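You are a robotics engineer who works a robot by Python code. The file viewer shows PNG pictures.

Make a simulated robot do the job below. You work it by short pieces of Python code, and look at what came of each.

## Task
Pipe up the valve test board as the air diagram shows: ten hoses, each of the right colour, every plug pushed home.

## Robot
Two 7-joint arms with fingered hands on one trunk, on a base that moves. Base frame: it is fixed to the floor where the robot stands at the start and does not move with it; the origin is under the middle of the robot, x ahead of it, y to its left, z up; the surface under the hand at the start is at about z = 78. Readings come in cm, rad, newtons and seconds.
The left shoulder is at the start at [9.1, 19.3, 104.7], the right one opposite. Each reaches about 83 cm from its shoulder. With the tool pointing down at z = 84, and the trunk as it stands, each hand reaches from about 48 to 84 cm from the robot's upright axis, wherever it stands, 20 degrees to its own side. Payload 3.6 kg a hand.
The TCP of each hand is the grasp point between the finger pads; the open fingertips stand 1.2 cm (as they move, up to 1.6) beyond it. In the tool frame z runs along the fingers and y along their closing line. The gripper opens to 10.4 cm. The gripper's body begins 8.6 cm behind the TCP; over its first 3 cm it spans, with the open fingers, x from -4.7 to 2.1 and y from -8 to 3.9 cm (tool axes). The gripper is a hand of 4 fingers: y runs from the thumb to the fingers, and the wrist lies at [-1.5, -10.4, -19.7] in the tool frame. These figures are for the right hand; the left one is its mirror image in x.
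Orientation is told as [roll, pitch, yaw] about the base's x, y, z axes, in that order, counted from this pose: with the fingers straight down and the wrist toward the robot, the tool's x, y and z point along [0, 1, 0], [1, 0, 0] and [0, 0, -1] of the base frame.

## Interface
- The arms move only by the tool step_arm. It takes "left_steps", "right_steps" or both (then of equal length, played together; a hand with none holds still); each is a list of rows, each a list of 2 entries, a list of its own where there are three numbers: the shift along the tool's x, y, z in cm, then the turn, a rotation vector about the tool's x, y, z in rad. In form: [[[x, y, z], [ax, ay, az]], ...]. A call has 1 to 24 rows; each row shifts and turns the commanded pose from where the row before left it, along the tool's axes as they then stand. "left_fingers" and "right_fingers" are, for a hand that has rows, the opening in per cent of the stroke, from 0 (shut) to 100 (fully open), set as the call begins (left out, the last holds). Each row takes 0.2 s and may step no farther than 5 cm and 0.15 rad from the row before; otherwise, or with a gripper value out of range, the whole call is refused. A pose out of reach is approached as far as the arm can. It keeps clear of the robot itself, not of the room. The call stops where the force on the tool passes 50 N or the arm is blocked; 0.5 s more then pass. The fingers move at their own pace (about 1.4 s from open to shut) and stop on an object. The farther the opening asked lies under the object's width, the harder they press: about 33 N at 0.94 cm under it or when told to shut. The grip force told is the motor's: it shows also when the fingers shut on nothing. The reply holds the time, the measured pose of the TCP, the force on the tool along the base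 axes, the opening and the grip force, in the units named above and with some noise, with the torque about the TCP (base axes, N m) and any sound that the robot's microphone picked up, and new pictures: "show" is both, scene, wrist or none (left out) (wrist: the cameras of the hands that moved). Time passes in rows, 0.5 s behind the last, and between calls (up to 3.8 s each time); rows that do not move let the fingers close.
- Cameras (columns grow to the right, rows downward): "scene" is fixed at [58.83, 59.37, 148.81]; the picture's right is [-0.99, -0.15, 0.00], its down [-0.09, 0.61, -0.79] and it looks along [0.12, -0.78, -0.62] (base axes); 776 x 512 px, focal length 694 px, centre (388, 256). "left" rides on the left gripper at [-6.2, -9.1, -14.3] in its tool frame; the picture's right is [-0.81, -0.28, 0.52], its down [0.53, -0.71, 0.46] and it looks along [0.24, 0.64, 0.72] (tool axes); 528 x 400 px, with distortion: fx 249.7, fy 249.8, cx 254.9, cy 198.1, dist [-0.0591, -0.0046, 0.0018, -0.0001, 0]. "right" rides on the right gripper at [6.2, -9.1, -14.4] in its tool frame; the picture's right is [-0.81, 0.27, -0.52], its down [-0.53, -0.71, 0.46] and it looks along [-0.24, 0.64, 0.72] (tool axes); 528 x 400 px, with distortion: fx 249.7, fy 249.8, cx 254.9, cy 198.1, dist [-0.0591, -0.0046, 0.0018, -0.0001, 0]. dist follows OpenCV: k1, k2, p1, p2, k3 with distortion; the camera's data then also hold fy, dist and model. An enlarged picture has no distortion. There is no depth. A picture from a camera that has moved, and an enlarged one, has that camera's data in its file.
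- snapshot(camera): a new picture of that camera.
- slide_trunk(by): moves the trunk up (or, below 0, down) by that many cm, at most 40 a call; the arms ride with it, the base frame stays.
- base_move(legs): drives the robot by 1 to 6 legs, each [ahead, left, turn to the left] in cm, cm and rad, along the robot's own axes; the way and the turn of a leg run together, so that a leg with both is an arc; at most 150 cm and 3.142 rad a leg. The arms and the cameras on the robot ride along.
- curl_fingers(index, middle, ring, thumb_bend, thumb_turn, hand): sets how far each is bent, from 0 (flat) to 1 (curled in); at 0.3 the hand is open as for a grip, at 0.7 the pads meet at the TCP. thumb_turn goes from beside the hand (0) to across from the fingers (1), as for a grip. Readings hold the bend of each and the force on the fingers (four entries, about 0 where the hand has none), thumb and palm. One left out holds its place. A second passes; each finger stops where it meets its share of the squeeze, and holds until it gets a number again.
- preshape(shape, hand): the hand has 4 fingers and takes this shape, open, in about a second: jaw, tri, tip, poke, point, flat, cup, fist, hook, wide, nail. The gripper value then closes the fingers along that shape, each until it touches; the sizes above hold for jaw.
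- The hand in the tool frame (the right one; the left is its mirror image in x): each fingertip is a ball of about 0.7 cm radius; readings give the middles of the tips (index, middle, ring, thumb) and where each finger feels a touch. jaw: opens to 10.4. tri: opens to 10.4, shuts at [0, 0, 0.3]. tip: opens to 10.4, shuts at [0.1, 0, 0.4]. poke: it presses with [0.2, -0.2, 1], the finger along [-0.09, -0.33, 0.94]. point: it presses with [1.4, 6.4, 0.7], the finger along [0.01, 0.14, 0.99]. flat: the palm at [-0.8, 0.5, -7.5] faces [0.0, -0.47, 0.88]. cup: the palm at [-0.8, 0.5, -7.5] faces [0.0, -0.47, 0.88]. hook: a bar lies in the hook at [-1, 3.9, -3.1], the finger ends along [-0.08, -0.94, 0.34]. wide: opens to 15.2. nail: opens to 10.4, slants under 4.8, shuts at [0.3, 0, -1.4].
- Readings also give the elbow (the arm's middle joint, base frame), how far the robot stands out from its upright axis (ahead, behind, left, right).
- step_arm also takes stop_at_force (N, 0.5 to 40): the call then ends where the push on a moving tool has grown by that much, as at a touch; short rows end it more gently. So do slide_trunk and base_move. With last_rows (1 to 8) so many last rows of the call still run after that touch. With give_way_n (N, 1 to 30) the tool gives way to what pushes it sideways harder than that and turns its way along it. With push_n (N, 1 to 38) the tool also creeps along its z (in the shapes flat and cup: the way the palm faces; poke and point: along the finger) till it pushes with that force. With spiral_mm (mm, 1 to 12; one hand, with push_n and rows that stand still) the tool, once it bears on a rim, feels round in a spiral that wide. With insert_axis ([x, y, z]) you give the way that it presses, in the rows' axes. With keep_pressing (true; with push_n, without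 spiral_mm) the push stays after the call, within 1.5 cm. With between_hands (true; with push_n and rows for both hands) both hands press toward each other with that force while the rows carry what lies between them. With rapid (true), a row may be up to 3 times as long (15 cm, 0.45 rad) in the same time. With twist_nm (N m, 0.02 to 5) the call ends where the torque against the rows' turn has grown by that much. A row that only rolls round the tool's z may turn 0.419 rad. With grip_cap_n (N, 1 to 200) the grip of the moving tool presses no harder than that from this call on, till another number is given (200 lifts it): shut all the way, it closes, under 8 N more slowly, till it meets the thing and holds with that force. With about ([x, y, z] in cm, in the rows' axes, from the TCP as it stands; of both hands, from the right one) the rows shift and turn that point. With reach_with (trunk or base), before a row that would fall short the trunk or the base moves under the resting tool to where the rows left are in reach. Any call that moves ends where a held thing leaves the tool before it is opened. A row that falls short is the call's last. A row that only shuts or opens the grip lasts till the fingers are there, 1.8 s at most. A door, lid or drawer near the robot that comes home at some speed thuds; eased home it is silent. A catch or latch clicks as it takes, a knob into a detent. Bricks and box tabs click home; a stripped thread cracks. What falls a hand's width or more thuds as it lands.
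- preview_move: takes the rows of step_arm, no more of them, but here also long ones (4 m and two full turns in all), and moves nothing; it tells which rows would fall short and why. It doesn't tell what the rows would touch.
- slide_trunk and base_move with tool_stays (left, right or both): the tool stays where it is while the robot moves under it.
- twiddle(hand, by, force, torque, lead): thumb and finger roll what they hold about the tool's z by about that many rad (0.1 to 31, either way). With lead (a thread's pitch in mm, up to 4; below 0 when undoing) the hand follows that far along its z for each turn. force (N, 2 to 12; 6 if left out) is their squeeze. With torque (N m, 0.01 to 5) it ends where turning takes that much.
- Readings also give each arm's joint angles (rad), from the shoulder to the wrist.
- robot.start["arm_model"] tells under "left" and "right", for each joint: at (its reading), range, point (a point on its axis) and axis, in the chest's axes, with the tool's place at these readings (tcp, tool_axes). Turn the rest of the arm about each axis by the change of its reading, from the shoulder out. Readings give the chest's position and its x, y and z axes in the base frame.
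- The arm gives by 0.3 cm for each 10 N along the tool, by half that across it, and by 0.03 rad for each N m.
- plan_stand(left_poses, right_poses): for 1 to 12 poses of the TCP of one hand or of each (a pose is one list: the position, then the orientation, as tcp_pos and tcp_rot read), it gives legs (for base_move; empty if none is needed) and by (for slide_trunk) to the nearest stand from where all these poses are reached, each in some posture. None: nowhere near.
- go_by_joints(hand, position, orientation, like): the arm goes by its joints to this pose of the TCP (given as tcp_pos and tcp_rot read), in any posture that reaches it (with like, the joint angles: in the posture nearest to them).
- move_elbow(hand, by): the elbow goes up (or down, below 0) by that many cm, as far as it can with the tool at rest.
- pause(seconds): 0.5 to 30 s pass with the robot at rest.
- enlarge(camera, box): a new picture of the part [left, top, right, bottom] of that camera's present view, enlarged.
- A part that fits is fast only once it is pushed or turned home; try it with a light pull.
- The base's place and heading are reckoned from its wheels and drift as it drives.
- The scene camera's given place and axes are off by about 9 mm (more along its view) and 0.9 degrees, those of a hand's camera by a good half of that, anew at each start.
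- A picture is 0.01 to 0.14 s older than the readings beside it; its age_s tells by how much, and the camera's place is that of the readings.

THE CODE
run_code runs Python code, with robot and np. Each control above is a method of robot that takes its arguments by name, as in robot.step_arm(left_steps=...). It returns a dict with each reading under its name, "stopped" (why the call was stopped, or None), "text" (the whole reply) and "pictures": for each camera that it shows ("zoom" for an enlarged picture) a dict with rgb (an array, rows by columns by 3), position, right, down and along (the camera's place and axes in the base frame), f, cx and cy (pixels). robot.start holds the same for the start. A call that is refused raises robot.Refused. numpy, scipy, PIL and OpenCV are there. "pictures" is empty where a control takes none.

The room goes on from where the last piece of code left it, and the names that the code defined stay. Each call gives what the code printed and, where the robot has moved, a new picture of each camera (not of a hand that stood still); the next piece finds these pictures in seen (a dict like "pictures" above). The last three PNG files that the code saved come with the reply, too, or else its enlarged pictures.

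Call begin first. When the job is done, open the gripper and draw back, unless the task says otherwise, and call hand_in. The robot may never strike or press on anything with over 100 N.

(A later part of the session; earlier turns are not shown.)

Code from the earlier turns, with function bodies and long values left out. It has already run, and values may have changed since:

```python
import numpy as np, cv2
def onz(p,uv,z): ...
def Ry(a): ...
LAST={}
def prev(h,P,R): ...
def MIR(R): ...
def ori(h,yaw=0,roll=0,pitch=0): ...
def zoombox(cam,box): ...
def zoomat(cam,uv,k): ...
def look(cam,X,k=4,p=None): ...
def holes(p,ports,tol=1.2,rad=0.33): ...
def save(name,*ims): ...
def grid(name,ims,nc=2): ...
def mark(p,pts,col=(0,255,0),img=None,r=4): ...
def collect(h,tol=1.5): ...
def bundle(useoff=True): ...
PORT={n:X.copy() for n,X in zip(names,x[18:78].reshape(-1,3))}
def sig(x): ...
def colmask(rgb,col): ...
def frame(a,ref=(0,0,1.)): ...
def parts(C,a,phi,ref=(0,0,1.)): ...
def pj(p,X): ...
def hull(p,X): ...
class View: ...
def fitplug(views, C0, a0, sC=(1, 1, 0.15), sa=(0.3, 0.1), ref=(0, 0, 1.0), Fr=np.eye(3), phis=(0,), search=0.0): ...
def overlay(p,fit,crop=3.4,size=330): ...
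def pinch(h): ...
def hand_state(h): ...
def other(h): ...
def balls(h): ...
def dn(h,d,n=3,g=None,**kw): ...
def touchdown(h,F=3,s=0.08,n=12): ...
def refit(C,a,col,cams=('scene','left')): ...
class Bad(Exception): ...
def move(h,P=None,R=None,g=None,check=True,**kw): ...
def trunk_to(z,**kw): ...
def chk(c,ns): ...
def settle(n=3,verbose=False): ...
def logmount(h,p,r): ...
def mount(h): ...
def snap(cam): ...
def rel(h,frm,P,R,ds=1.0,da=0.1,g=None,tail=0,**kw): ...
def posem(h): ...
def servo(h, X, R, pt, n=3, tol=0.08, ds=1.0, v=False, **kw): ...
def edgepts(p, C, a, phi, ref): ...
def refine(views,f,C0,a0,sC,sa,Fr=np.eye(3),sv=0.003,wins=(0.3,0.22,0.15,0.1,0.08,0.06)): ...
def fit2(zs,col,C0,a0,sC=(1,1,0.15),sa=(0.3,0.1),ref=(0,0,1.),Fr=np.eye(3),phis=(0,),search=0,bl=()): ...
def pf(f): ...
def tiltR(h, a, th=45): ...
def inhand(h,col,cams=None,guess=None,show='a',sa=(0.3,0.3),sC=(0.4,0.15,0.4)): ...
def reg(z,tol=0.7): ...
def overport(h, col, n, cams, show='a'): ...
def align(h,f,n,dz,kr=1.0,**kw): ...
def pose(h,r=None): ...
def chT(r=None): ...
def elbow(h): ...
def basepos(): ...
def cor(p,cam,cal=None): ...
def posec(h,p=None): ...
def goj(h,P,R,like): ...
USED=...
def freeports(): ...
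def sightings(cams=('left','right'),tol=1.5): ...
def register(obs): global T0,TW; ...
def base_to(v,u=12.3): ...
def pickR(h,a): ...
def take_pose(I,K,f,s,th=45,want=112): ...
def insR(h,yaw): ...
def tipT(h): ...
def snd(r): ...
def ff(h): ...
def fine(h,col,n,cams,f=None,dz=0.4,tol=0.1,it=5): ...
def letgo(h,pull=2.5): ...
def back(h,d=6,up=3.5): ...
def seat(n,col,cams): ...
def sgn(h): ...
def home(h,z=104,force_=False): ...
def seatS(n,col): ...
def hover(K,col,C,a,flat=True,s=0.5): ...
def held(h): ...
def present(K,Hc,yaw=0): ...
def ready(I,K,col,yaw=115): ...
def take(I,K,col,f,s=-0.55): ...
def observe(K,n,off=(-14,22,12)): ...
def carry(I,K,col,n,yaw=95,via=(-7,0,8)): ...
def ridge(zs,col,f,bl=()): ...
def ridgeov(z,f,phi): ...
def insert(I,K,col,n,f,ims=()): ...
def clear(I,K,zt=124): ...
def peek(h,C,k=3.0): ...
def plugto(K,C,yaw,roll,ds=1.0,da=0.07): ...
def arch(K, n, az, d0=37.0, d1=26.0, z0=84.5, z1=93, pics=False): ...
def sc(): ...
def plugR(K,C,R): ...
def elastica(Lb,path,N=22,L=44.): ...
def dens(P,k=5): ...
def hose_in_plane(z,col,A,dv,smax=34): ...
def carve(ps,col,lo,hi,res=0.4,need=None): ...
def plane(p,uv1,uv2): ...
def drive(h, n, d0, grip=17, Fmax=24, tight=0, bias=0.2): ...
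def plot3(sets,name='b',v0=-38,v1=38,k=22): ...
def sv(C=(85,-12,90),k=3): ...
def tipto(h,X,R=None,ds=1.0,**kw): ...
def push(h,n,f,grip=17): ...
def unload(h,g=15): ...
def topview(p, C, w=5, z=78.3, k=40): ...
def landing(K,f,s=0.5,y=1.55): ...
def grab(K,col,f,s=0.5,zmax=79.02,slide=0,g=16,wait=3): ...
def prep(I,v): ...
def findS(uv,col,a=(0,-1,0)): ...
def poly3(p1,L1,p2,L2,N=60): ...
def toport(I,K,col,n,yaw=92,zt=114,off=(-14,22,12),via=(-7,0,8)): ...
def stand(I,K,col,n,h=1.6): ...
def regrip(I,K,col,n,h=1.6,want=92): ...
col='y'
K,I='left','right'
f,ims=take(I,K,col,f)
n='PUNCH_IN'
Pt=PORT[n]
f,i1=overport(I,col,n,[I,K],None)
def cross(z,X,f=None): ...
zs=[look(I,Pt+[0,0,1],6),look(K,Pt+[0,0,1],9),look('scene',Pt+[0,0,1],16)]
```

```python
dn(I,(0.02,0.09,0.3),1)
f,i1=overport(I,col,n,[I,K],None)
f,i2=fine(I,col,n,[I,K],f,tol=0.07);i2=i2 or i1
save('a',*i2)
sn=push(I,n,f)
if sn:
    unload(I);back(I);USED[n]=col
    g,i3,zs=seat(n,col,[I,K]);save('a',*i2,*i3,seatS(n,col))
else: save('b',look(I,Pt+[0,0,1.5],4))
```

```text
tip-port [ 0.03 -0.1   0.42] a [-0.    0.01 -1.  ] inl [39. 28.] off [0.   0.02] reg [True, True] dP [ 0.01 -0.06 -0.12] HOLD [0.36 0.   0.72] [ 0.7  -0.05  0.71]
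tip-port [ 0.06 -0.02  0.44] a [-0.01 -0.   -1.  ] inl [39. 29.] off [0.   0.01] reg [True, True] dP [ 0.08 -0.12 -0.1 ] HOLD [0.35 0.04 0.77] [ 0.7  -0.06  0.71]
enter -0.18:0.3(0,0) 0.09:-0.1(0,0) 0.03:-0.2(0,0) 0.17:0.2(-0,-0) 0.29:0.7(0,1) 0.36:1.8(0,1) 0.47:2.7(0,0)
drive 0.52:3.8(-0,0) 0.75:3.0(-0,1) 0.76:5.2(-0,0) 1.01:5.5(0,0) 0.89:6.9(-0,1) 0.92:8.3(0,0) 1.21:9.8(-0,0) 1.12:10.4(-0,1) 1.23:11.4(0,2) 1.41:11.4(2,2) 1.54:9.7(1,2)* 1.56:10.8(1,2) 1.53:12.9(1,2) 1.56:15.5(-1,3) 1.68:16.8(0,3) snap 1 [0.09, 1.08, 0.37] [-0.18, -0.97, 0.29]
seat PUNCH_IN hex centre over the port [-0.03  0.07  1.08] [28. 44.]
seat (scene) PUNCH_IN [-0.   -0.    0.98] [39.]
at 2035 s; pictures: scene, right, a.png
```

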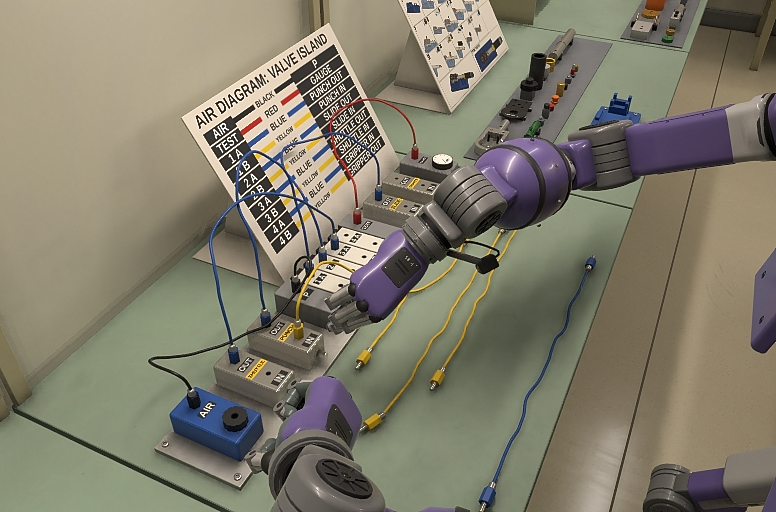

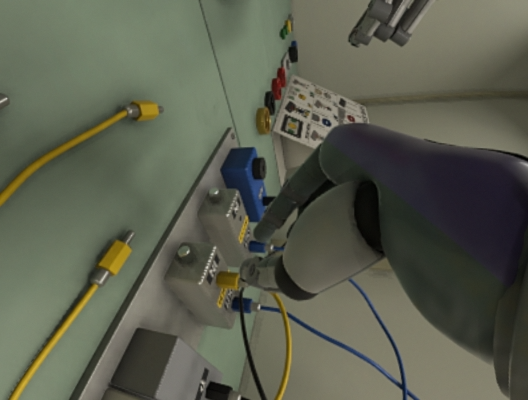

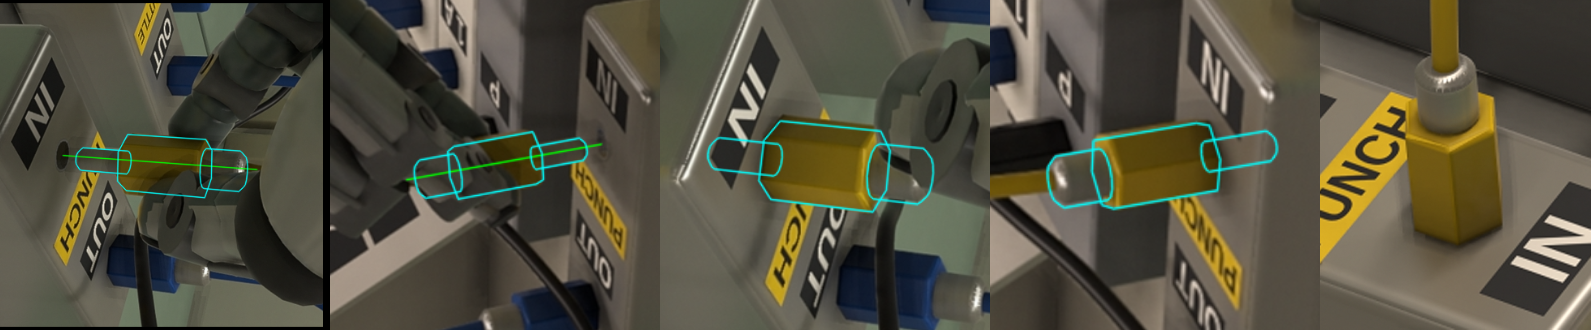

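```python
clear(I,K,122)
K,I='right','left'
C=onz(snap('scene'),(464,240),78.6);print(C)
prep(I,0)
f,i1=hover(K,col,C,[0,-1,0]);save('a',*i1,landing(K,f))
```

```text
trunk [16.94, -2.27, 121.72] None
[ 67.34 -17.58  78.6 ]
right at [ 67.58 -19.78  80.33] err 0.33 0.006 F [ 0.43 -0.39 -0.2 ] elb [ 32.43 -36.68 101.23] q [ 0.92  0.77 -0.74  1.71  0.47 -1.09  0.72]
plug C [ 67.36 -17.78  78.6 ] a [ 0.1  -0.99 -0.  ] phi -0.07 inl [55.] off [0.]
at 2060 s; pictures: scene, right, left, a.png
```

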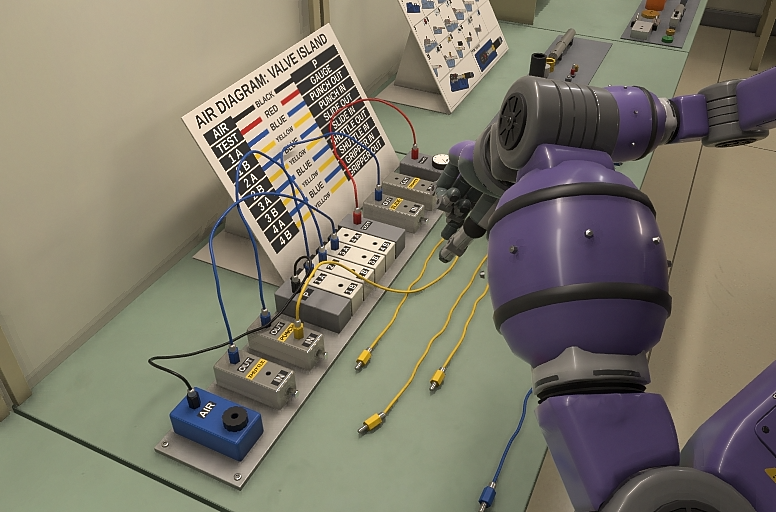

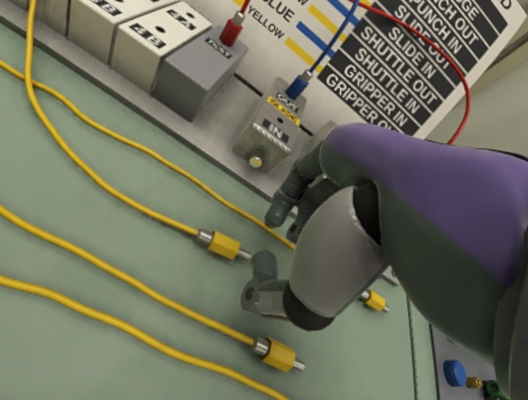

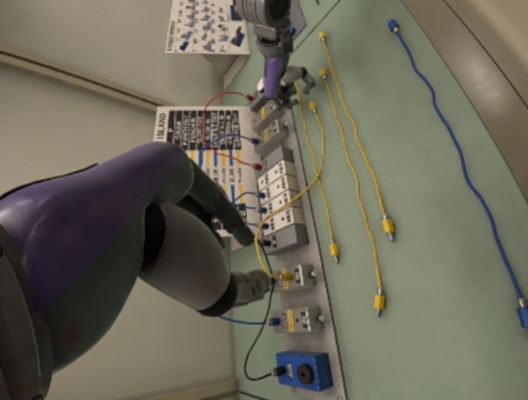

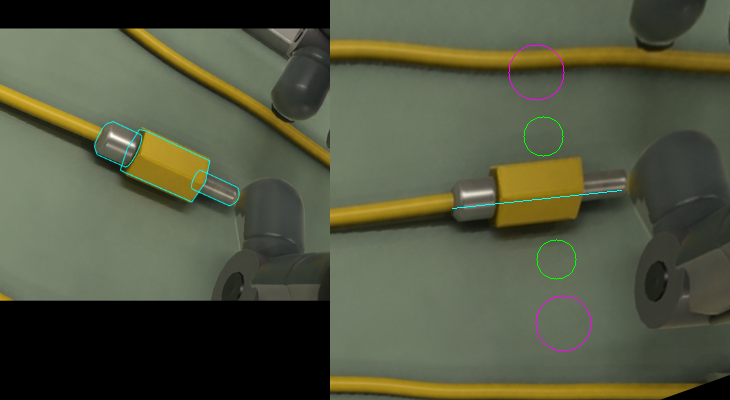

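```python
f,i2=grab(K,col,f)
present(K,(61,-3,96))
f,i3=ready(I,K,col)
save('a',*i2,*i3)
```

```text
down [-0.12  0.26  0.1 ] closed [-0.12 -0.02  0.09] z 78.69 (4.3, 3.5) None
held (3.1, 3.0) [0.4, 1.19, -1.4] [0.31, -1.32, -1.53]
inhand C [ 0.7  -0.07 -1.44] a [-1.    0.01 -0.06] theta -93.3 tip [-1.6  -0.04 -1.57] phi 0.49 [39.] [0.]
right at [60.85 -1.59 95.4 ] err 0.25 0.011 F [-0.32  0.01 -1.2 ] elb [ 22.93 -30.34  93.31] q [ 0.45  0.48 -0.26  1.8   1.88 -0.57  0.2 ]
left at [ 56.94  -1.1  103.72] err 0.24 0.005 F [ 1.09 -0.82 -0.4 ] elb [ 40.31  37.3  104.92] q [ 1.3   0.57 -0.87  2.2   1.16 -1.13 -0.97]
inhand C [ 0.59  0.02 -1.27] a [-1.    0.02 -0.03] theta -91.9 tip [-1.71  0.06 -1.35] phi -0.52 [38. 40.] [0.   0.11]
at 2083 s; pictures: scene, right, left, a.png
```

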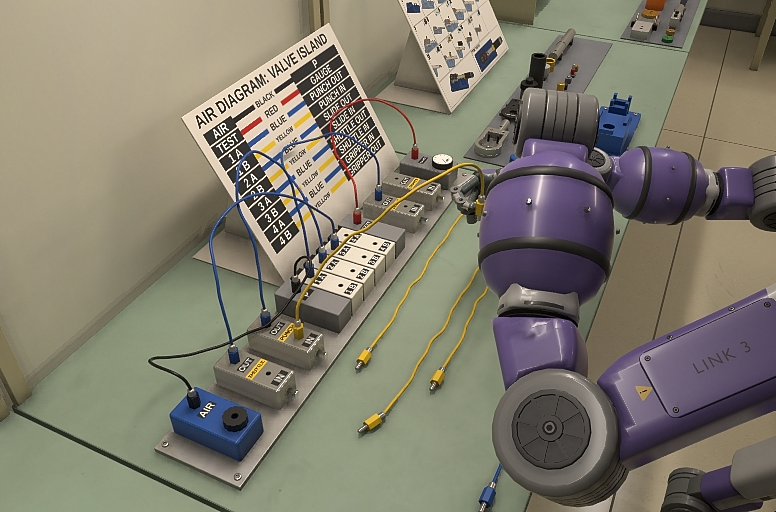

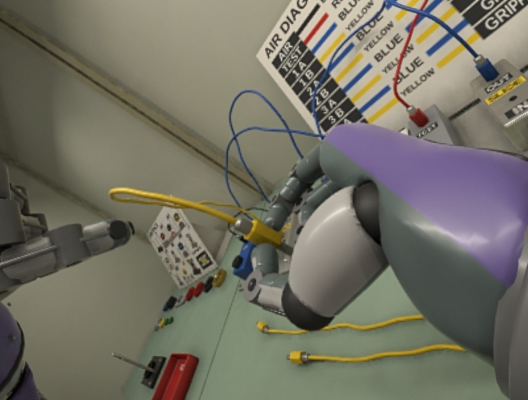

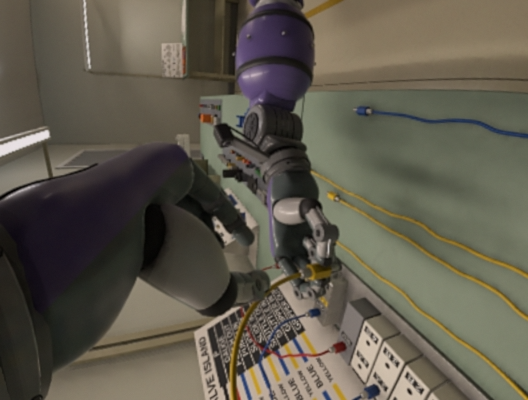

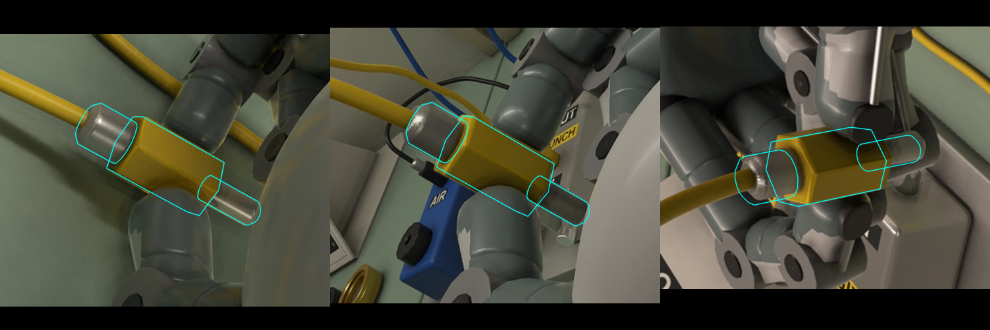

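```python
f,ims=take(I,K,col,f);save('b',*ims[2:])
n='1B'
f,i1=toport(I,K,col,n,yaw=90,zt=114,off=(-12,22,12));save('a',*i1)
```

```text
take angle 90
offset in tool [ 0.16 -0.02 -0.03] a [-0.71 -0.02  0.7 ] [42. 13.]
offset in tool [ 0.02 -0.01 -0.08] a [-0.69 -0.01  0.72] [43. 15.]
closed (4.7, 4.3) [-0.07, 1.0, 0.4] [0.02, -1.28, 0.22] K (2.9, 2.5)
inhand C [-0.53 -0.05  0.52] a [-0.66  0.    0.76] theta 40.9 tip [-2.04 -0.05  2.26] phi -0.03 [45. 28.] [0.   0.02]
right at [ 63.63 -18.8  100.46] err 0.59 0.003 F [-0.11  0.7  -0.1 ] elb [ 35.56 -39.77 108.18] q [ 1.2   0.9  -0.48  1.8   1.44 -1.44 -0.56]
right at [ 66.33 -15.92  94.57] err 0.07 0.005 F [ 0.74 -0.72 -0.9 ] elb [ 27.24 -40.9  103.33] q [ 0.69  0.94 -0.35  1.93  1.52 -0.78 -1.77]
trunk [18.67, -2.83, 113.89] None
left at [78.29  5.79 89.03] err 0.28 0.003 F [-0.13 -0.25 -0.6 ] elb [44.66 33.22 97.03] q [ 1.48  0.42 -0.83  1.52  1.04 -1.   -1.09]
tip-port [0.13 0.11 1.27] a [ 0.01  0.02 -1.  ] inl [41. 29.] off [0.   0.03] reg [True, True] dP [ 0.03 -0.09  0.2 ] HOLD [-0.45 -0.14  0.54] [-0.64 -0.01  0.76]
at 2112 s; pictures: scene, right, left, b.png, a.png
```

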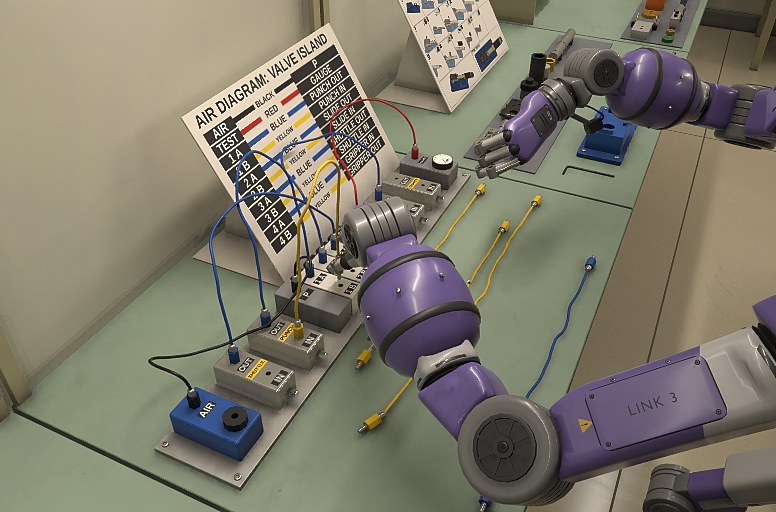

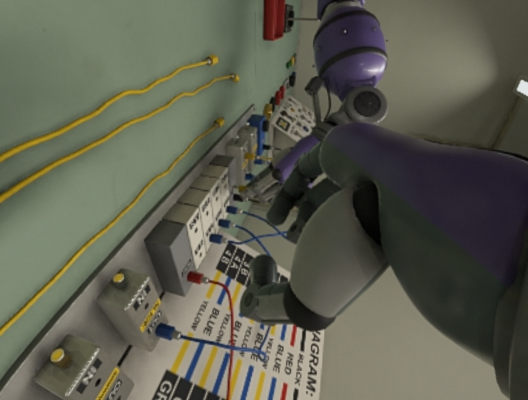

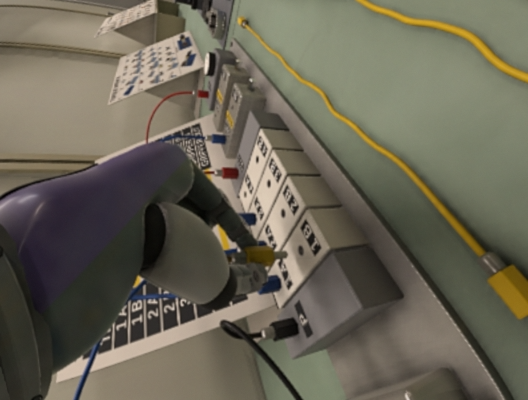

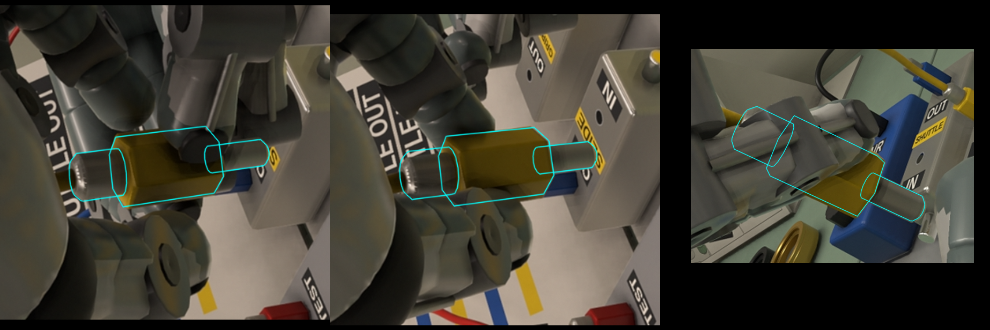

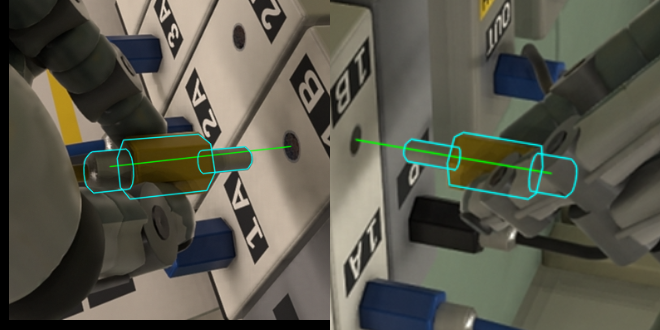

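```python
new='''
def insert(I,K,col,n,f,ims=()):
    for tr in range(3):
        f,i2=fine(I,col,n,[I,K],f,tol=0.08);i2=i2 or list(ims)
        try: sn=push(I,n,f);break
        except Bad as e:
            if str(e)!='pin on the rim' or tr==2: save('a',*i2);raise
            dn(I,(0,0,0.3),1);f,ims=overport(I,col,n,[I,K],None)
    if not sn: save('a',*i2,look(I,PORT[n],4));raise Bad('no snap')
    unload(I);back(I);USED[n]=col
    g,i3,zs=seat(n,col,[I,K])
    return list(i2)+i3
'''
open('/workdir/lib.py','a').write(new);exec(new)
ims=insert(I,K,col,n,f,i1);save('a',*ims,seatS(n,col))
```

```text
tip-port [-0.03  0.06  0.56] a [ 0.02  0.01 -1.  ] inl [42. 28.] off [0.   0.06] reg [True, True] dP [-0.   -0.11  0.17] HOLD [-0.43 -0.13  0.56] [-0.64 -0.    0.77]
enter -0.32:0.0(-0,-0) -0.09:-0.3(-0,-0) -0.07:-0.2(0,0) 0.15:-0.1(0,0) 0.29:1.2(0,-1) 0.47:2.5(0,-1)
drive 0.45:3.8(-0,1) 0.70:3.6(0,1) 0.60:4.4(-0,2) 0.84:5.9(-0,3) 1.01:6.1(0,1) 0.99:8.2(1,0) 1.00:8.5(-0,1) 1.00:8.5(-0,1) 0.85:10.8(1,1) 0.89:12.2(1,2) 1.11:13.5(1,2) 1.14:14.7(0,2) 1.17:15.6(-0,2) 1.22:16.0(1,2) 1.73:14.4(1,2)* 1.77:16.2(1,1) 1.78:16.7(0,2) snap 1 [-0.09, 0.79, 0.4] [0.37, -1.21, 0.26]
seat 1B hex centre over the port [-0.01 -0.02  1.01] [27. 45.]
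seat (scene) 1B [-0.01 -0.01  0.99] [45.]
at 2139 s; pictures: scene, left, a.png
```

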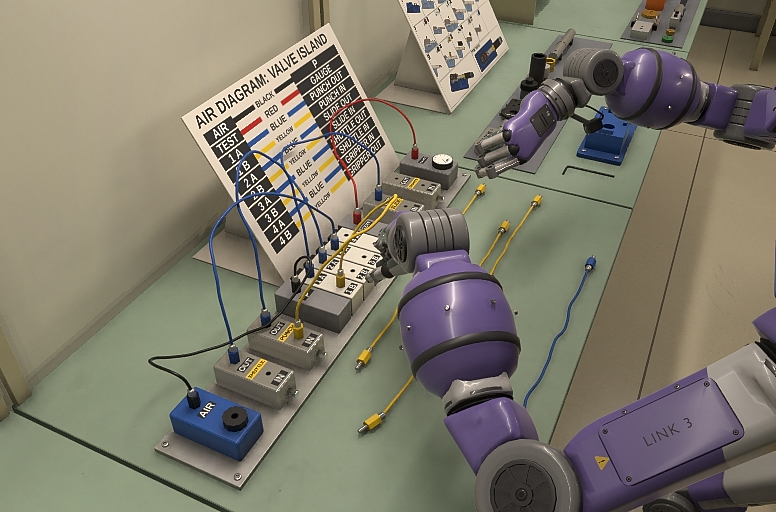

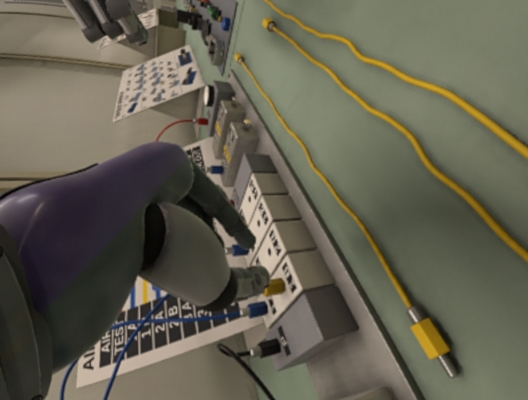

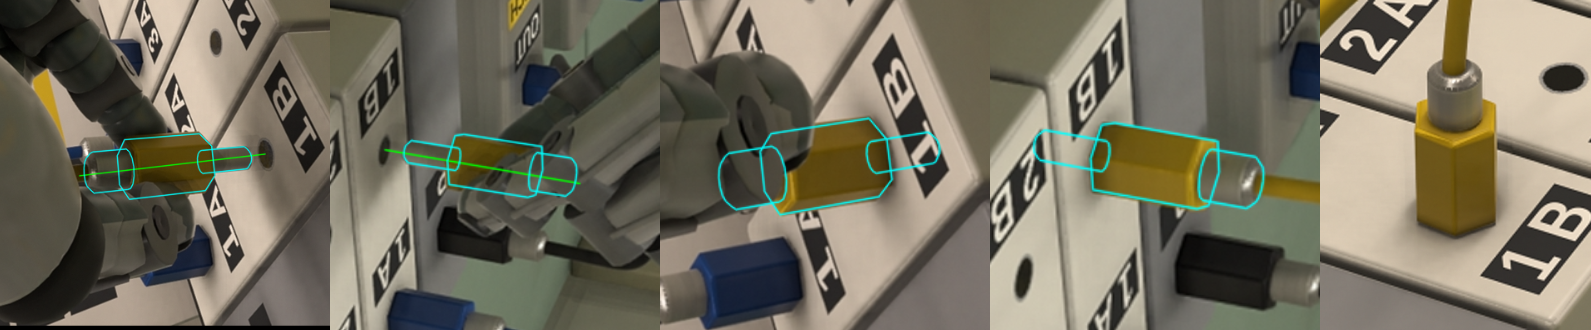

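```python
P,R=pose(I);move(I,P+[-11,1,2],R,ds=1.0,quiet=True)
move(I,[58,24,98],ori(I,25,10,-10),quiet=True)
move(K,[62,-14,100],ori(K,35,10,-10),quiet=True)
ps=[look('scene',[76,8,90],3),snap(I),snap(K)]
pts=carve(ps,'y',(62,-4,86),(86,22,106),0.3);print(len(pts),pts[np.argsort(-pts[:,2])[:5]] if len(pts) else '')
save('a',*ps)
```

```text
1042 [[ 67.1   5.9 102.8]
 [ 67.1   6.2 102.8]
 [ 67.4   5.6 102.8]
 [ 67.4   6.2 102.8]
 [ 67.4   5.6 102.5]]
at 2147 s; pictures: scene, right, left, a.png
```

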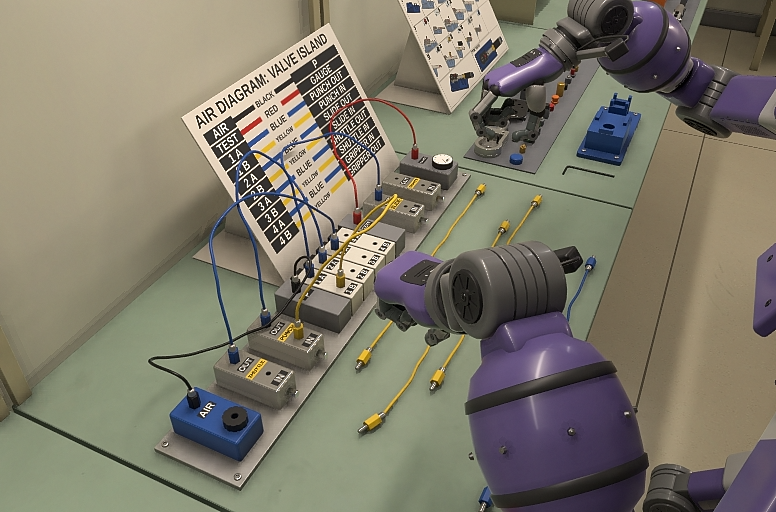

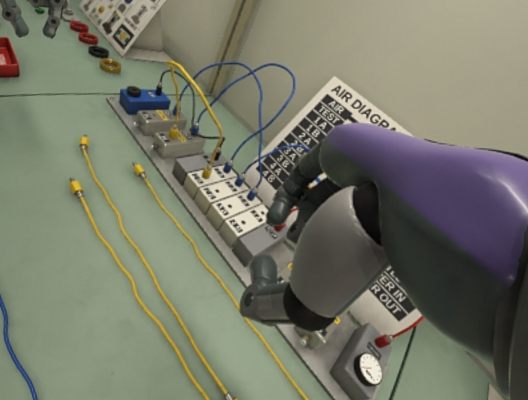

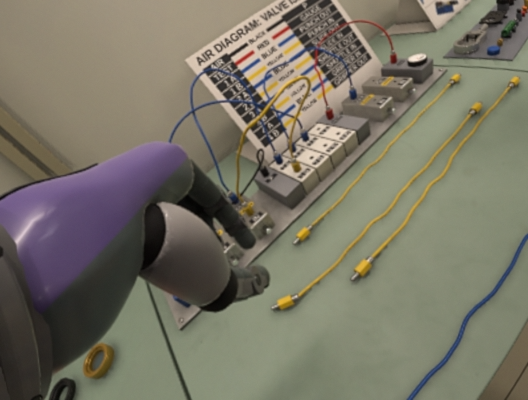

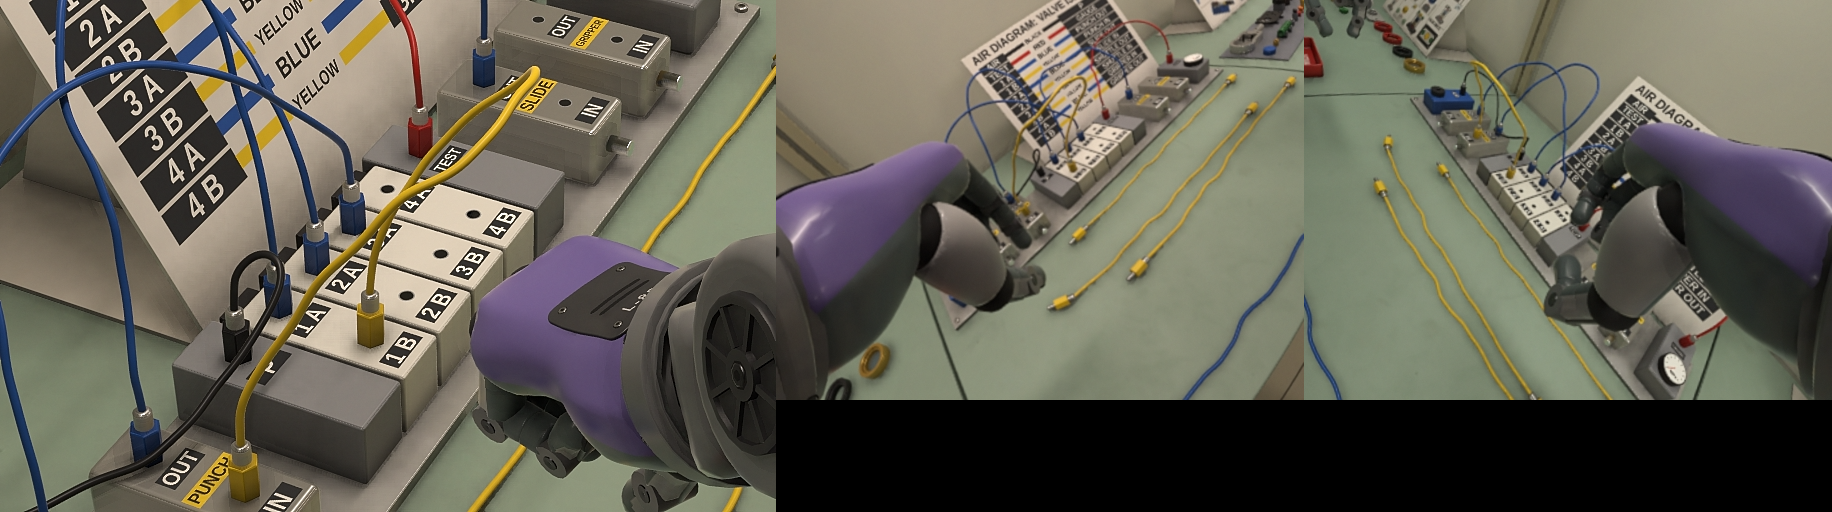

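```python
R=ori(I,0,0,-12)
move(I,[58,6,94.5],R,quiet=True)
for X in ([69,6.5,95],[77,7.5,96],[84,9,95],[88,11,93.5]):
    move(I,X,R,ds=1.0,stop_at_force=2.5,quiet=True);print(LAST['stopped'])
    if LAST['stopped']: break
ims=[look(K,[84,8,94],1.5)['rgb']]
move(I,[75,11,95],R,ds=1.5,quiet=True);move(I,[62,16,98],R,quiet=True)
save('a',*ims,look(K,[84,8,94],1.5),sv((80,8,92)))
```

```text
None
None
None
None
at 2167 s; pictures: scene, left, a.png
```

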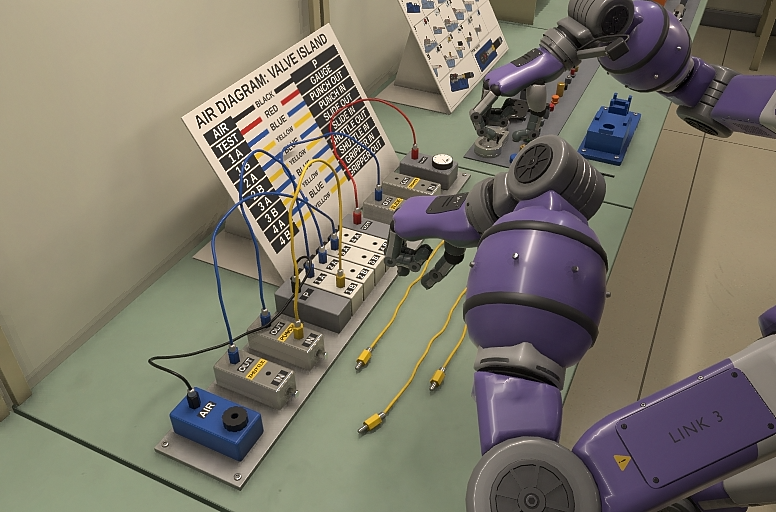

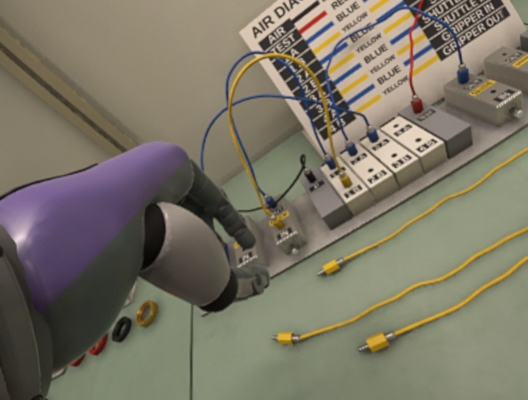

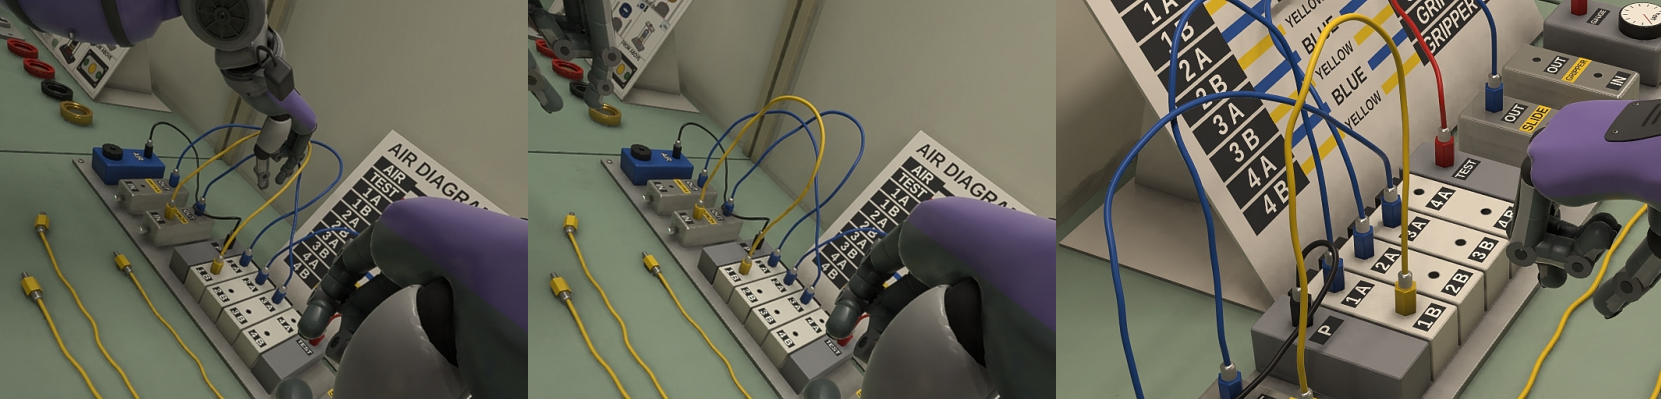

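```python
move('left',[58,28,101],ori('left',10,15,0),quiet=True);move('right',[58,-22,101],ori('right',10,15,0),quiet=True)
trunk_to(123,tool_stays='both')
base_to(-8.0)
o1=sightings();print([list(o[2]) for o in o1])
move('left',[63,8,97],ori('left',10,10,0),quiet=True);move('right',[64,-30,97],ori('right',10,10,0),quiet=True)
o2=sightings();print([list(o[2]) for o in o2])
register([o1,o2])
save('a',snap('left'),snap('right'))
```

```text
trunk [16.85, -2.22, 122.95] None
base None (array([12.43, -7.2 ]), np.float64(0.012232818905327458))
[['2B', '3B', '4A', '4B', 'SLIDE_IN', 'GRIPPER_OUT'], ['3B', '4A', '4B', 'SLIDE_IN', 'GRIPPER_OUT', 'GRIPPER_IN'], ['SHUTTLE_IN', '2B', '3B', '4A', '4B', 'SLIDE_IN'], ['4A', '4B', 'SLIDE_IN', 'GRIPPER_OUT', 'GRIPPER_IN']]
[['2B', '3B', '4A', '4B', 'SLIDE_IN'], ['4A', 'SLIDE_IN', 'GRIPPER_OUT', 'GRIPPER_IN'], ['2B', '3B', '4A', '4B', 'SLIDE_IN'], ['4A', 'SLIDE_IN', 'GRIPPER_OUT', 'GRIPPER_IN']]
register [-0.01  0.07  0.  ] rms 0.44 n [12, 11, 9, 9] view offs [ 0.1 -0.  -0.1  2.   0.1 -0.4 -0.2 -1.2] base (array([12.42, -7.16]), np.float64(0.012411128629991663))
at 2176 s; pictures: scene, right, left, a.png
```

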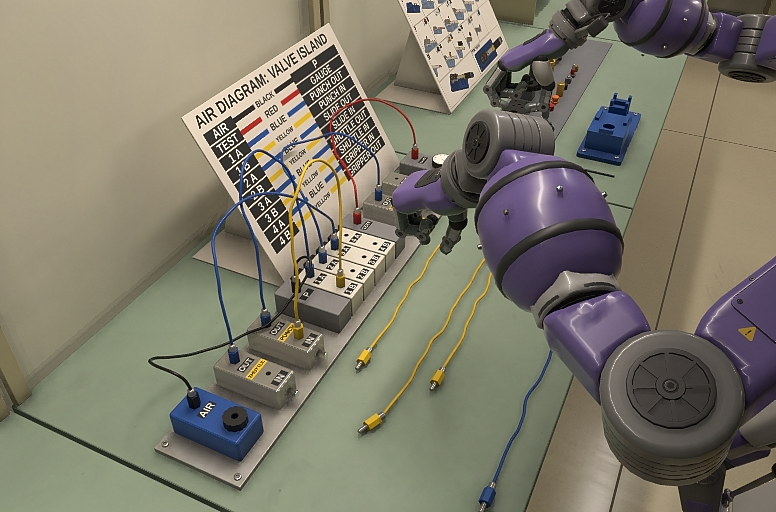

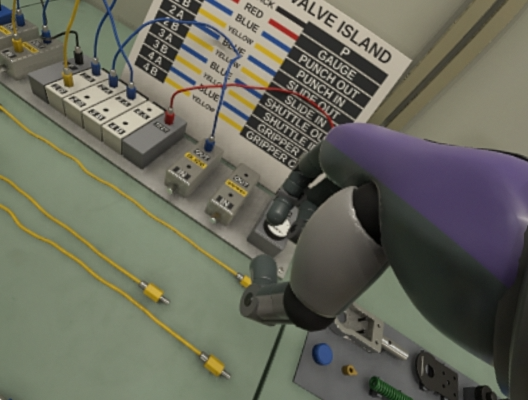

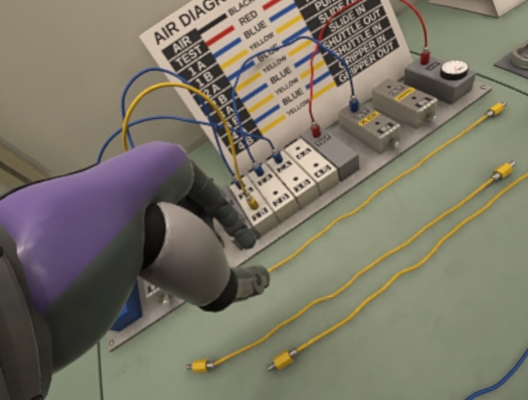

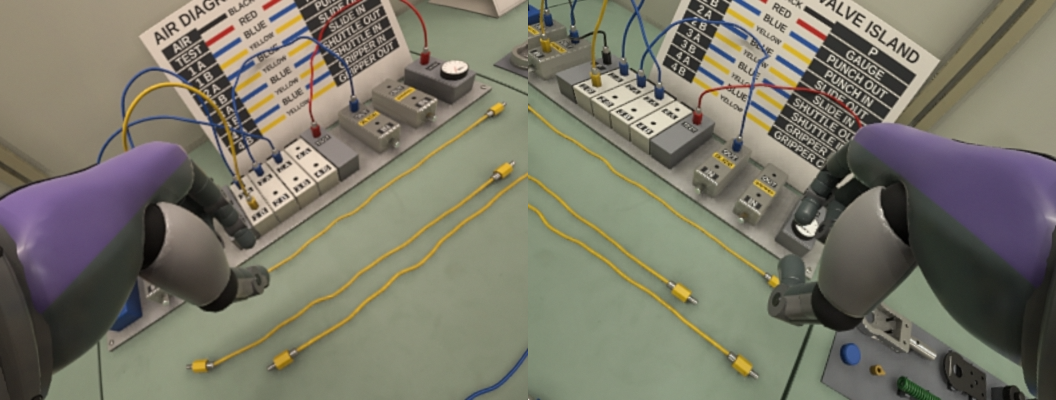

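```python
col='y';K,I='right','left'
C=onz(snap(K),(213,366),78.6);print(C)
prep(I,-24)
f,i1=hover(K,col,C,[0,-1,0]);save('a',*i1,landing(K,f))
```

```text
[ 59.33 -34.45  78.6 ]
right at [ 59.59 -36.15  80.24] err 0.39 0.003 F [0.43 0.65 0.7 ] elb [ 23.36 -51.25 102.82] q [ 0.54  0.93 -0.48  1.9   0.48 -1.    0.68]
plug C [ 59.43 -34.7   78.6 ] a [-0.09 -1.   -0.  ] phi -0.07 inl [44.] off [0.]
at 2184 s; pictures: scene, right, left, a.png
```

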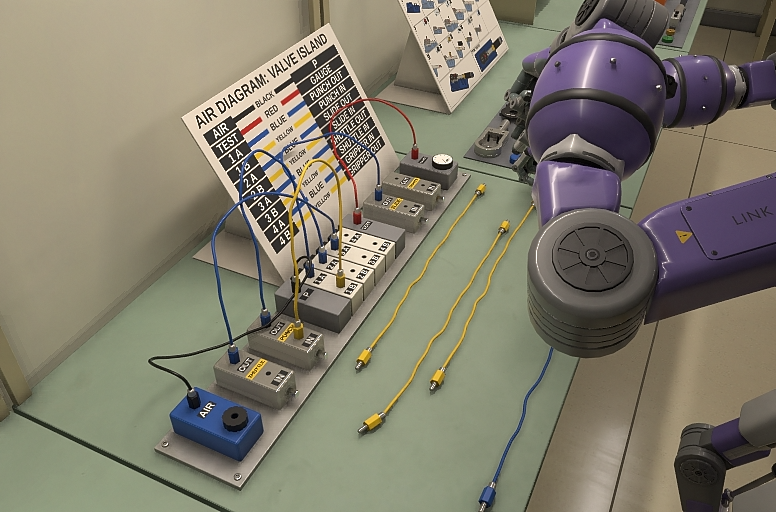

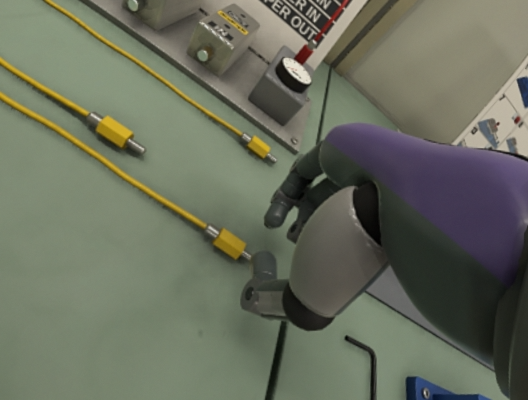

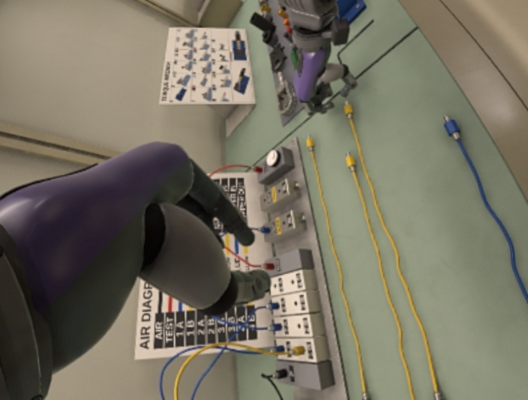

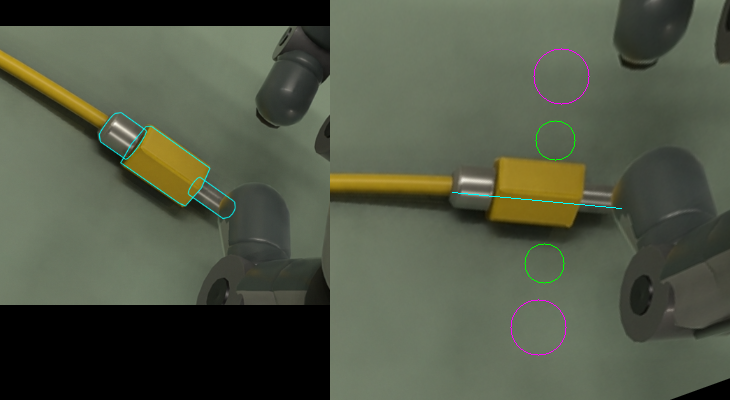

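```python
f,i2=grab(K,col,f)
P,R=pose(K);move(K,P+[-1,-5.5,2],R,ds=0.8,quiet=True);held(K)
present(K,(61,-24,94.5))
f,i3=ready(I,K,col)
save('a',*i2,*i3)
```

```text
down [-0.12 -0.01  0.02] closed [-0.13 -0.09  0.3 ] z 78.91 (5.2, 3.2) None
held (2.9, 2.7) [0.36, 1.22, -1.33] [0.26, -1.27, -1.54]
inhand C [ 1.06 -0.03 -1.39] a [-1.    0.05 -0.02] theta -91.0 tip [-1.24  0.07 -1.44] phi -0.42 [43.] [0.]
right at [ 61.03 -22.53  93.69] err 0.26 0.001 F [-0.33  0.74 -0.2 ] elb [ 21.67 -42.32  94.81] q [ 0.43  0.51 -0.04  1.55  2.09 -0.89 -0.02]
left at [ 57.16 -22.4  102.07] err 0.15 0.003 F [-0.21  0.35 -0.2 ] elb [ 45.45  19.96 110.2 ] q [ 1.54  0.36 -1.28  1.98  0.97 -0.9  -0.71]
inhand C [ 1.    0.03 -1.15] a [-0.99  0.03 -0.1 ] theta -96.0 tip [-1.29  0.09 -1.39] phi -0.42 [48. 48.] [0.   0.02]
at 2212 s; pictures: scene, right, left, a.png
```

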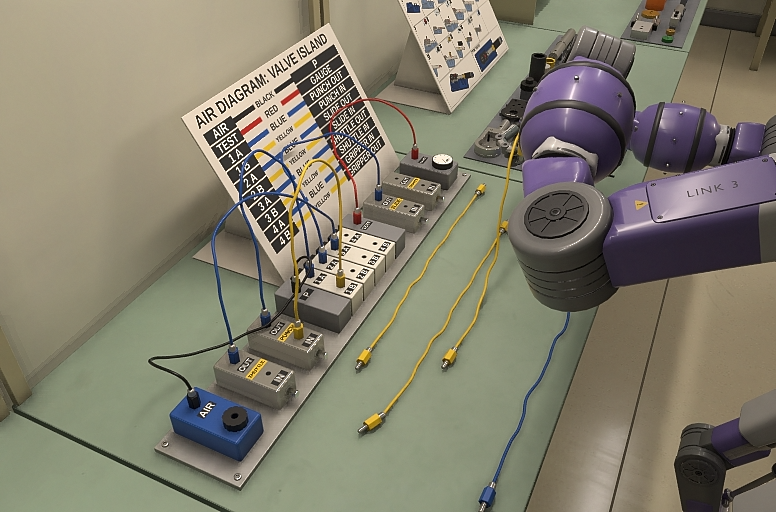

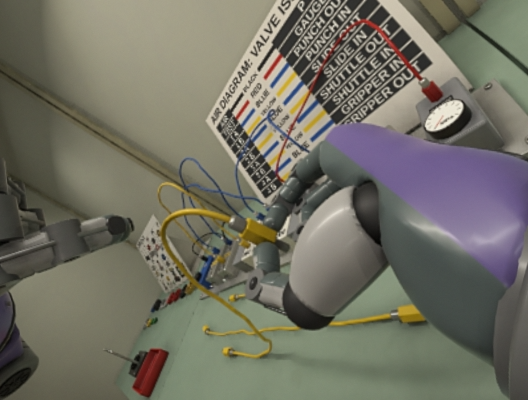

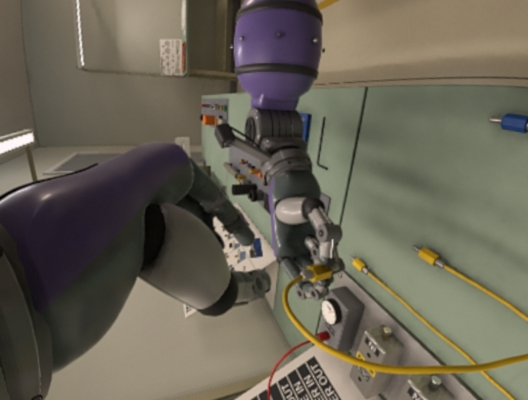

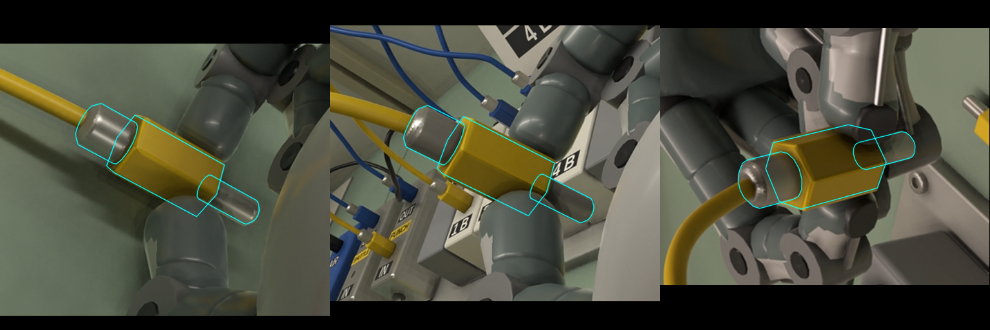

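```python
f,ims=take(I,K,col,f);save('b',*ims[2:])
n='GRIPPER_OUT'
f,i1=toport(I,K,col,n,yaw=92,zt=112,off=(-15,21,12));save('a',*i1)
```

```text
take angle 96
offset in tool [-0.18  0.14 -0.21] a [-0.7   0.    0.71] [40. 21.]
offset in tool [0.02 0.12 0.06] a [-0.72 -0.01  0.7 ] [40. 19.]
closed (5.2, 4.6) [-0.14, 1.12, 0.35] [-0.02, -1.38, 0.29] K (3.7, 3.4)
inhand C [-0.44  0.07  0.91] a [-0.76  0.01  0.65] theta 49.6 tip [-2.2   0.09  2.4 ] phi 0.03 [38. 26.] [0.   0.03]
right at [ 68.45 -45.69  94.63] err 0.11 0.003 F [ 0.59 -0.24 -0.2 ] elb [ 27.65 -51.08 104.21] q [ 0.72  0.87  0.03  1.33  1.81 -1.26 -2.36]
trunk [15.51, -13.01, 112.0] None
left at [ 82.89 -24.58  89.48] err 0.13 0.003 F [-0.42 -0.34 -0.1 ] elb [ 50.     7.53 102.15] q [ 1.8  -0.05 -1.22  0.96  0.94 -0.65 -0.93]
tip-port [ 0.39 -0.05  1.13] a [ 0.11  0.   -0.99] inl [46. 33.] off [0.   0.01] reg [True, True] dP [-0.01 -0.05  0.1 ] HOLD [-0.35  0.04  0.94] [-0.69 -0.    0.73]
at 2241 s; pictures: scene, right, left, b.png, a.png
```

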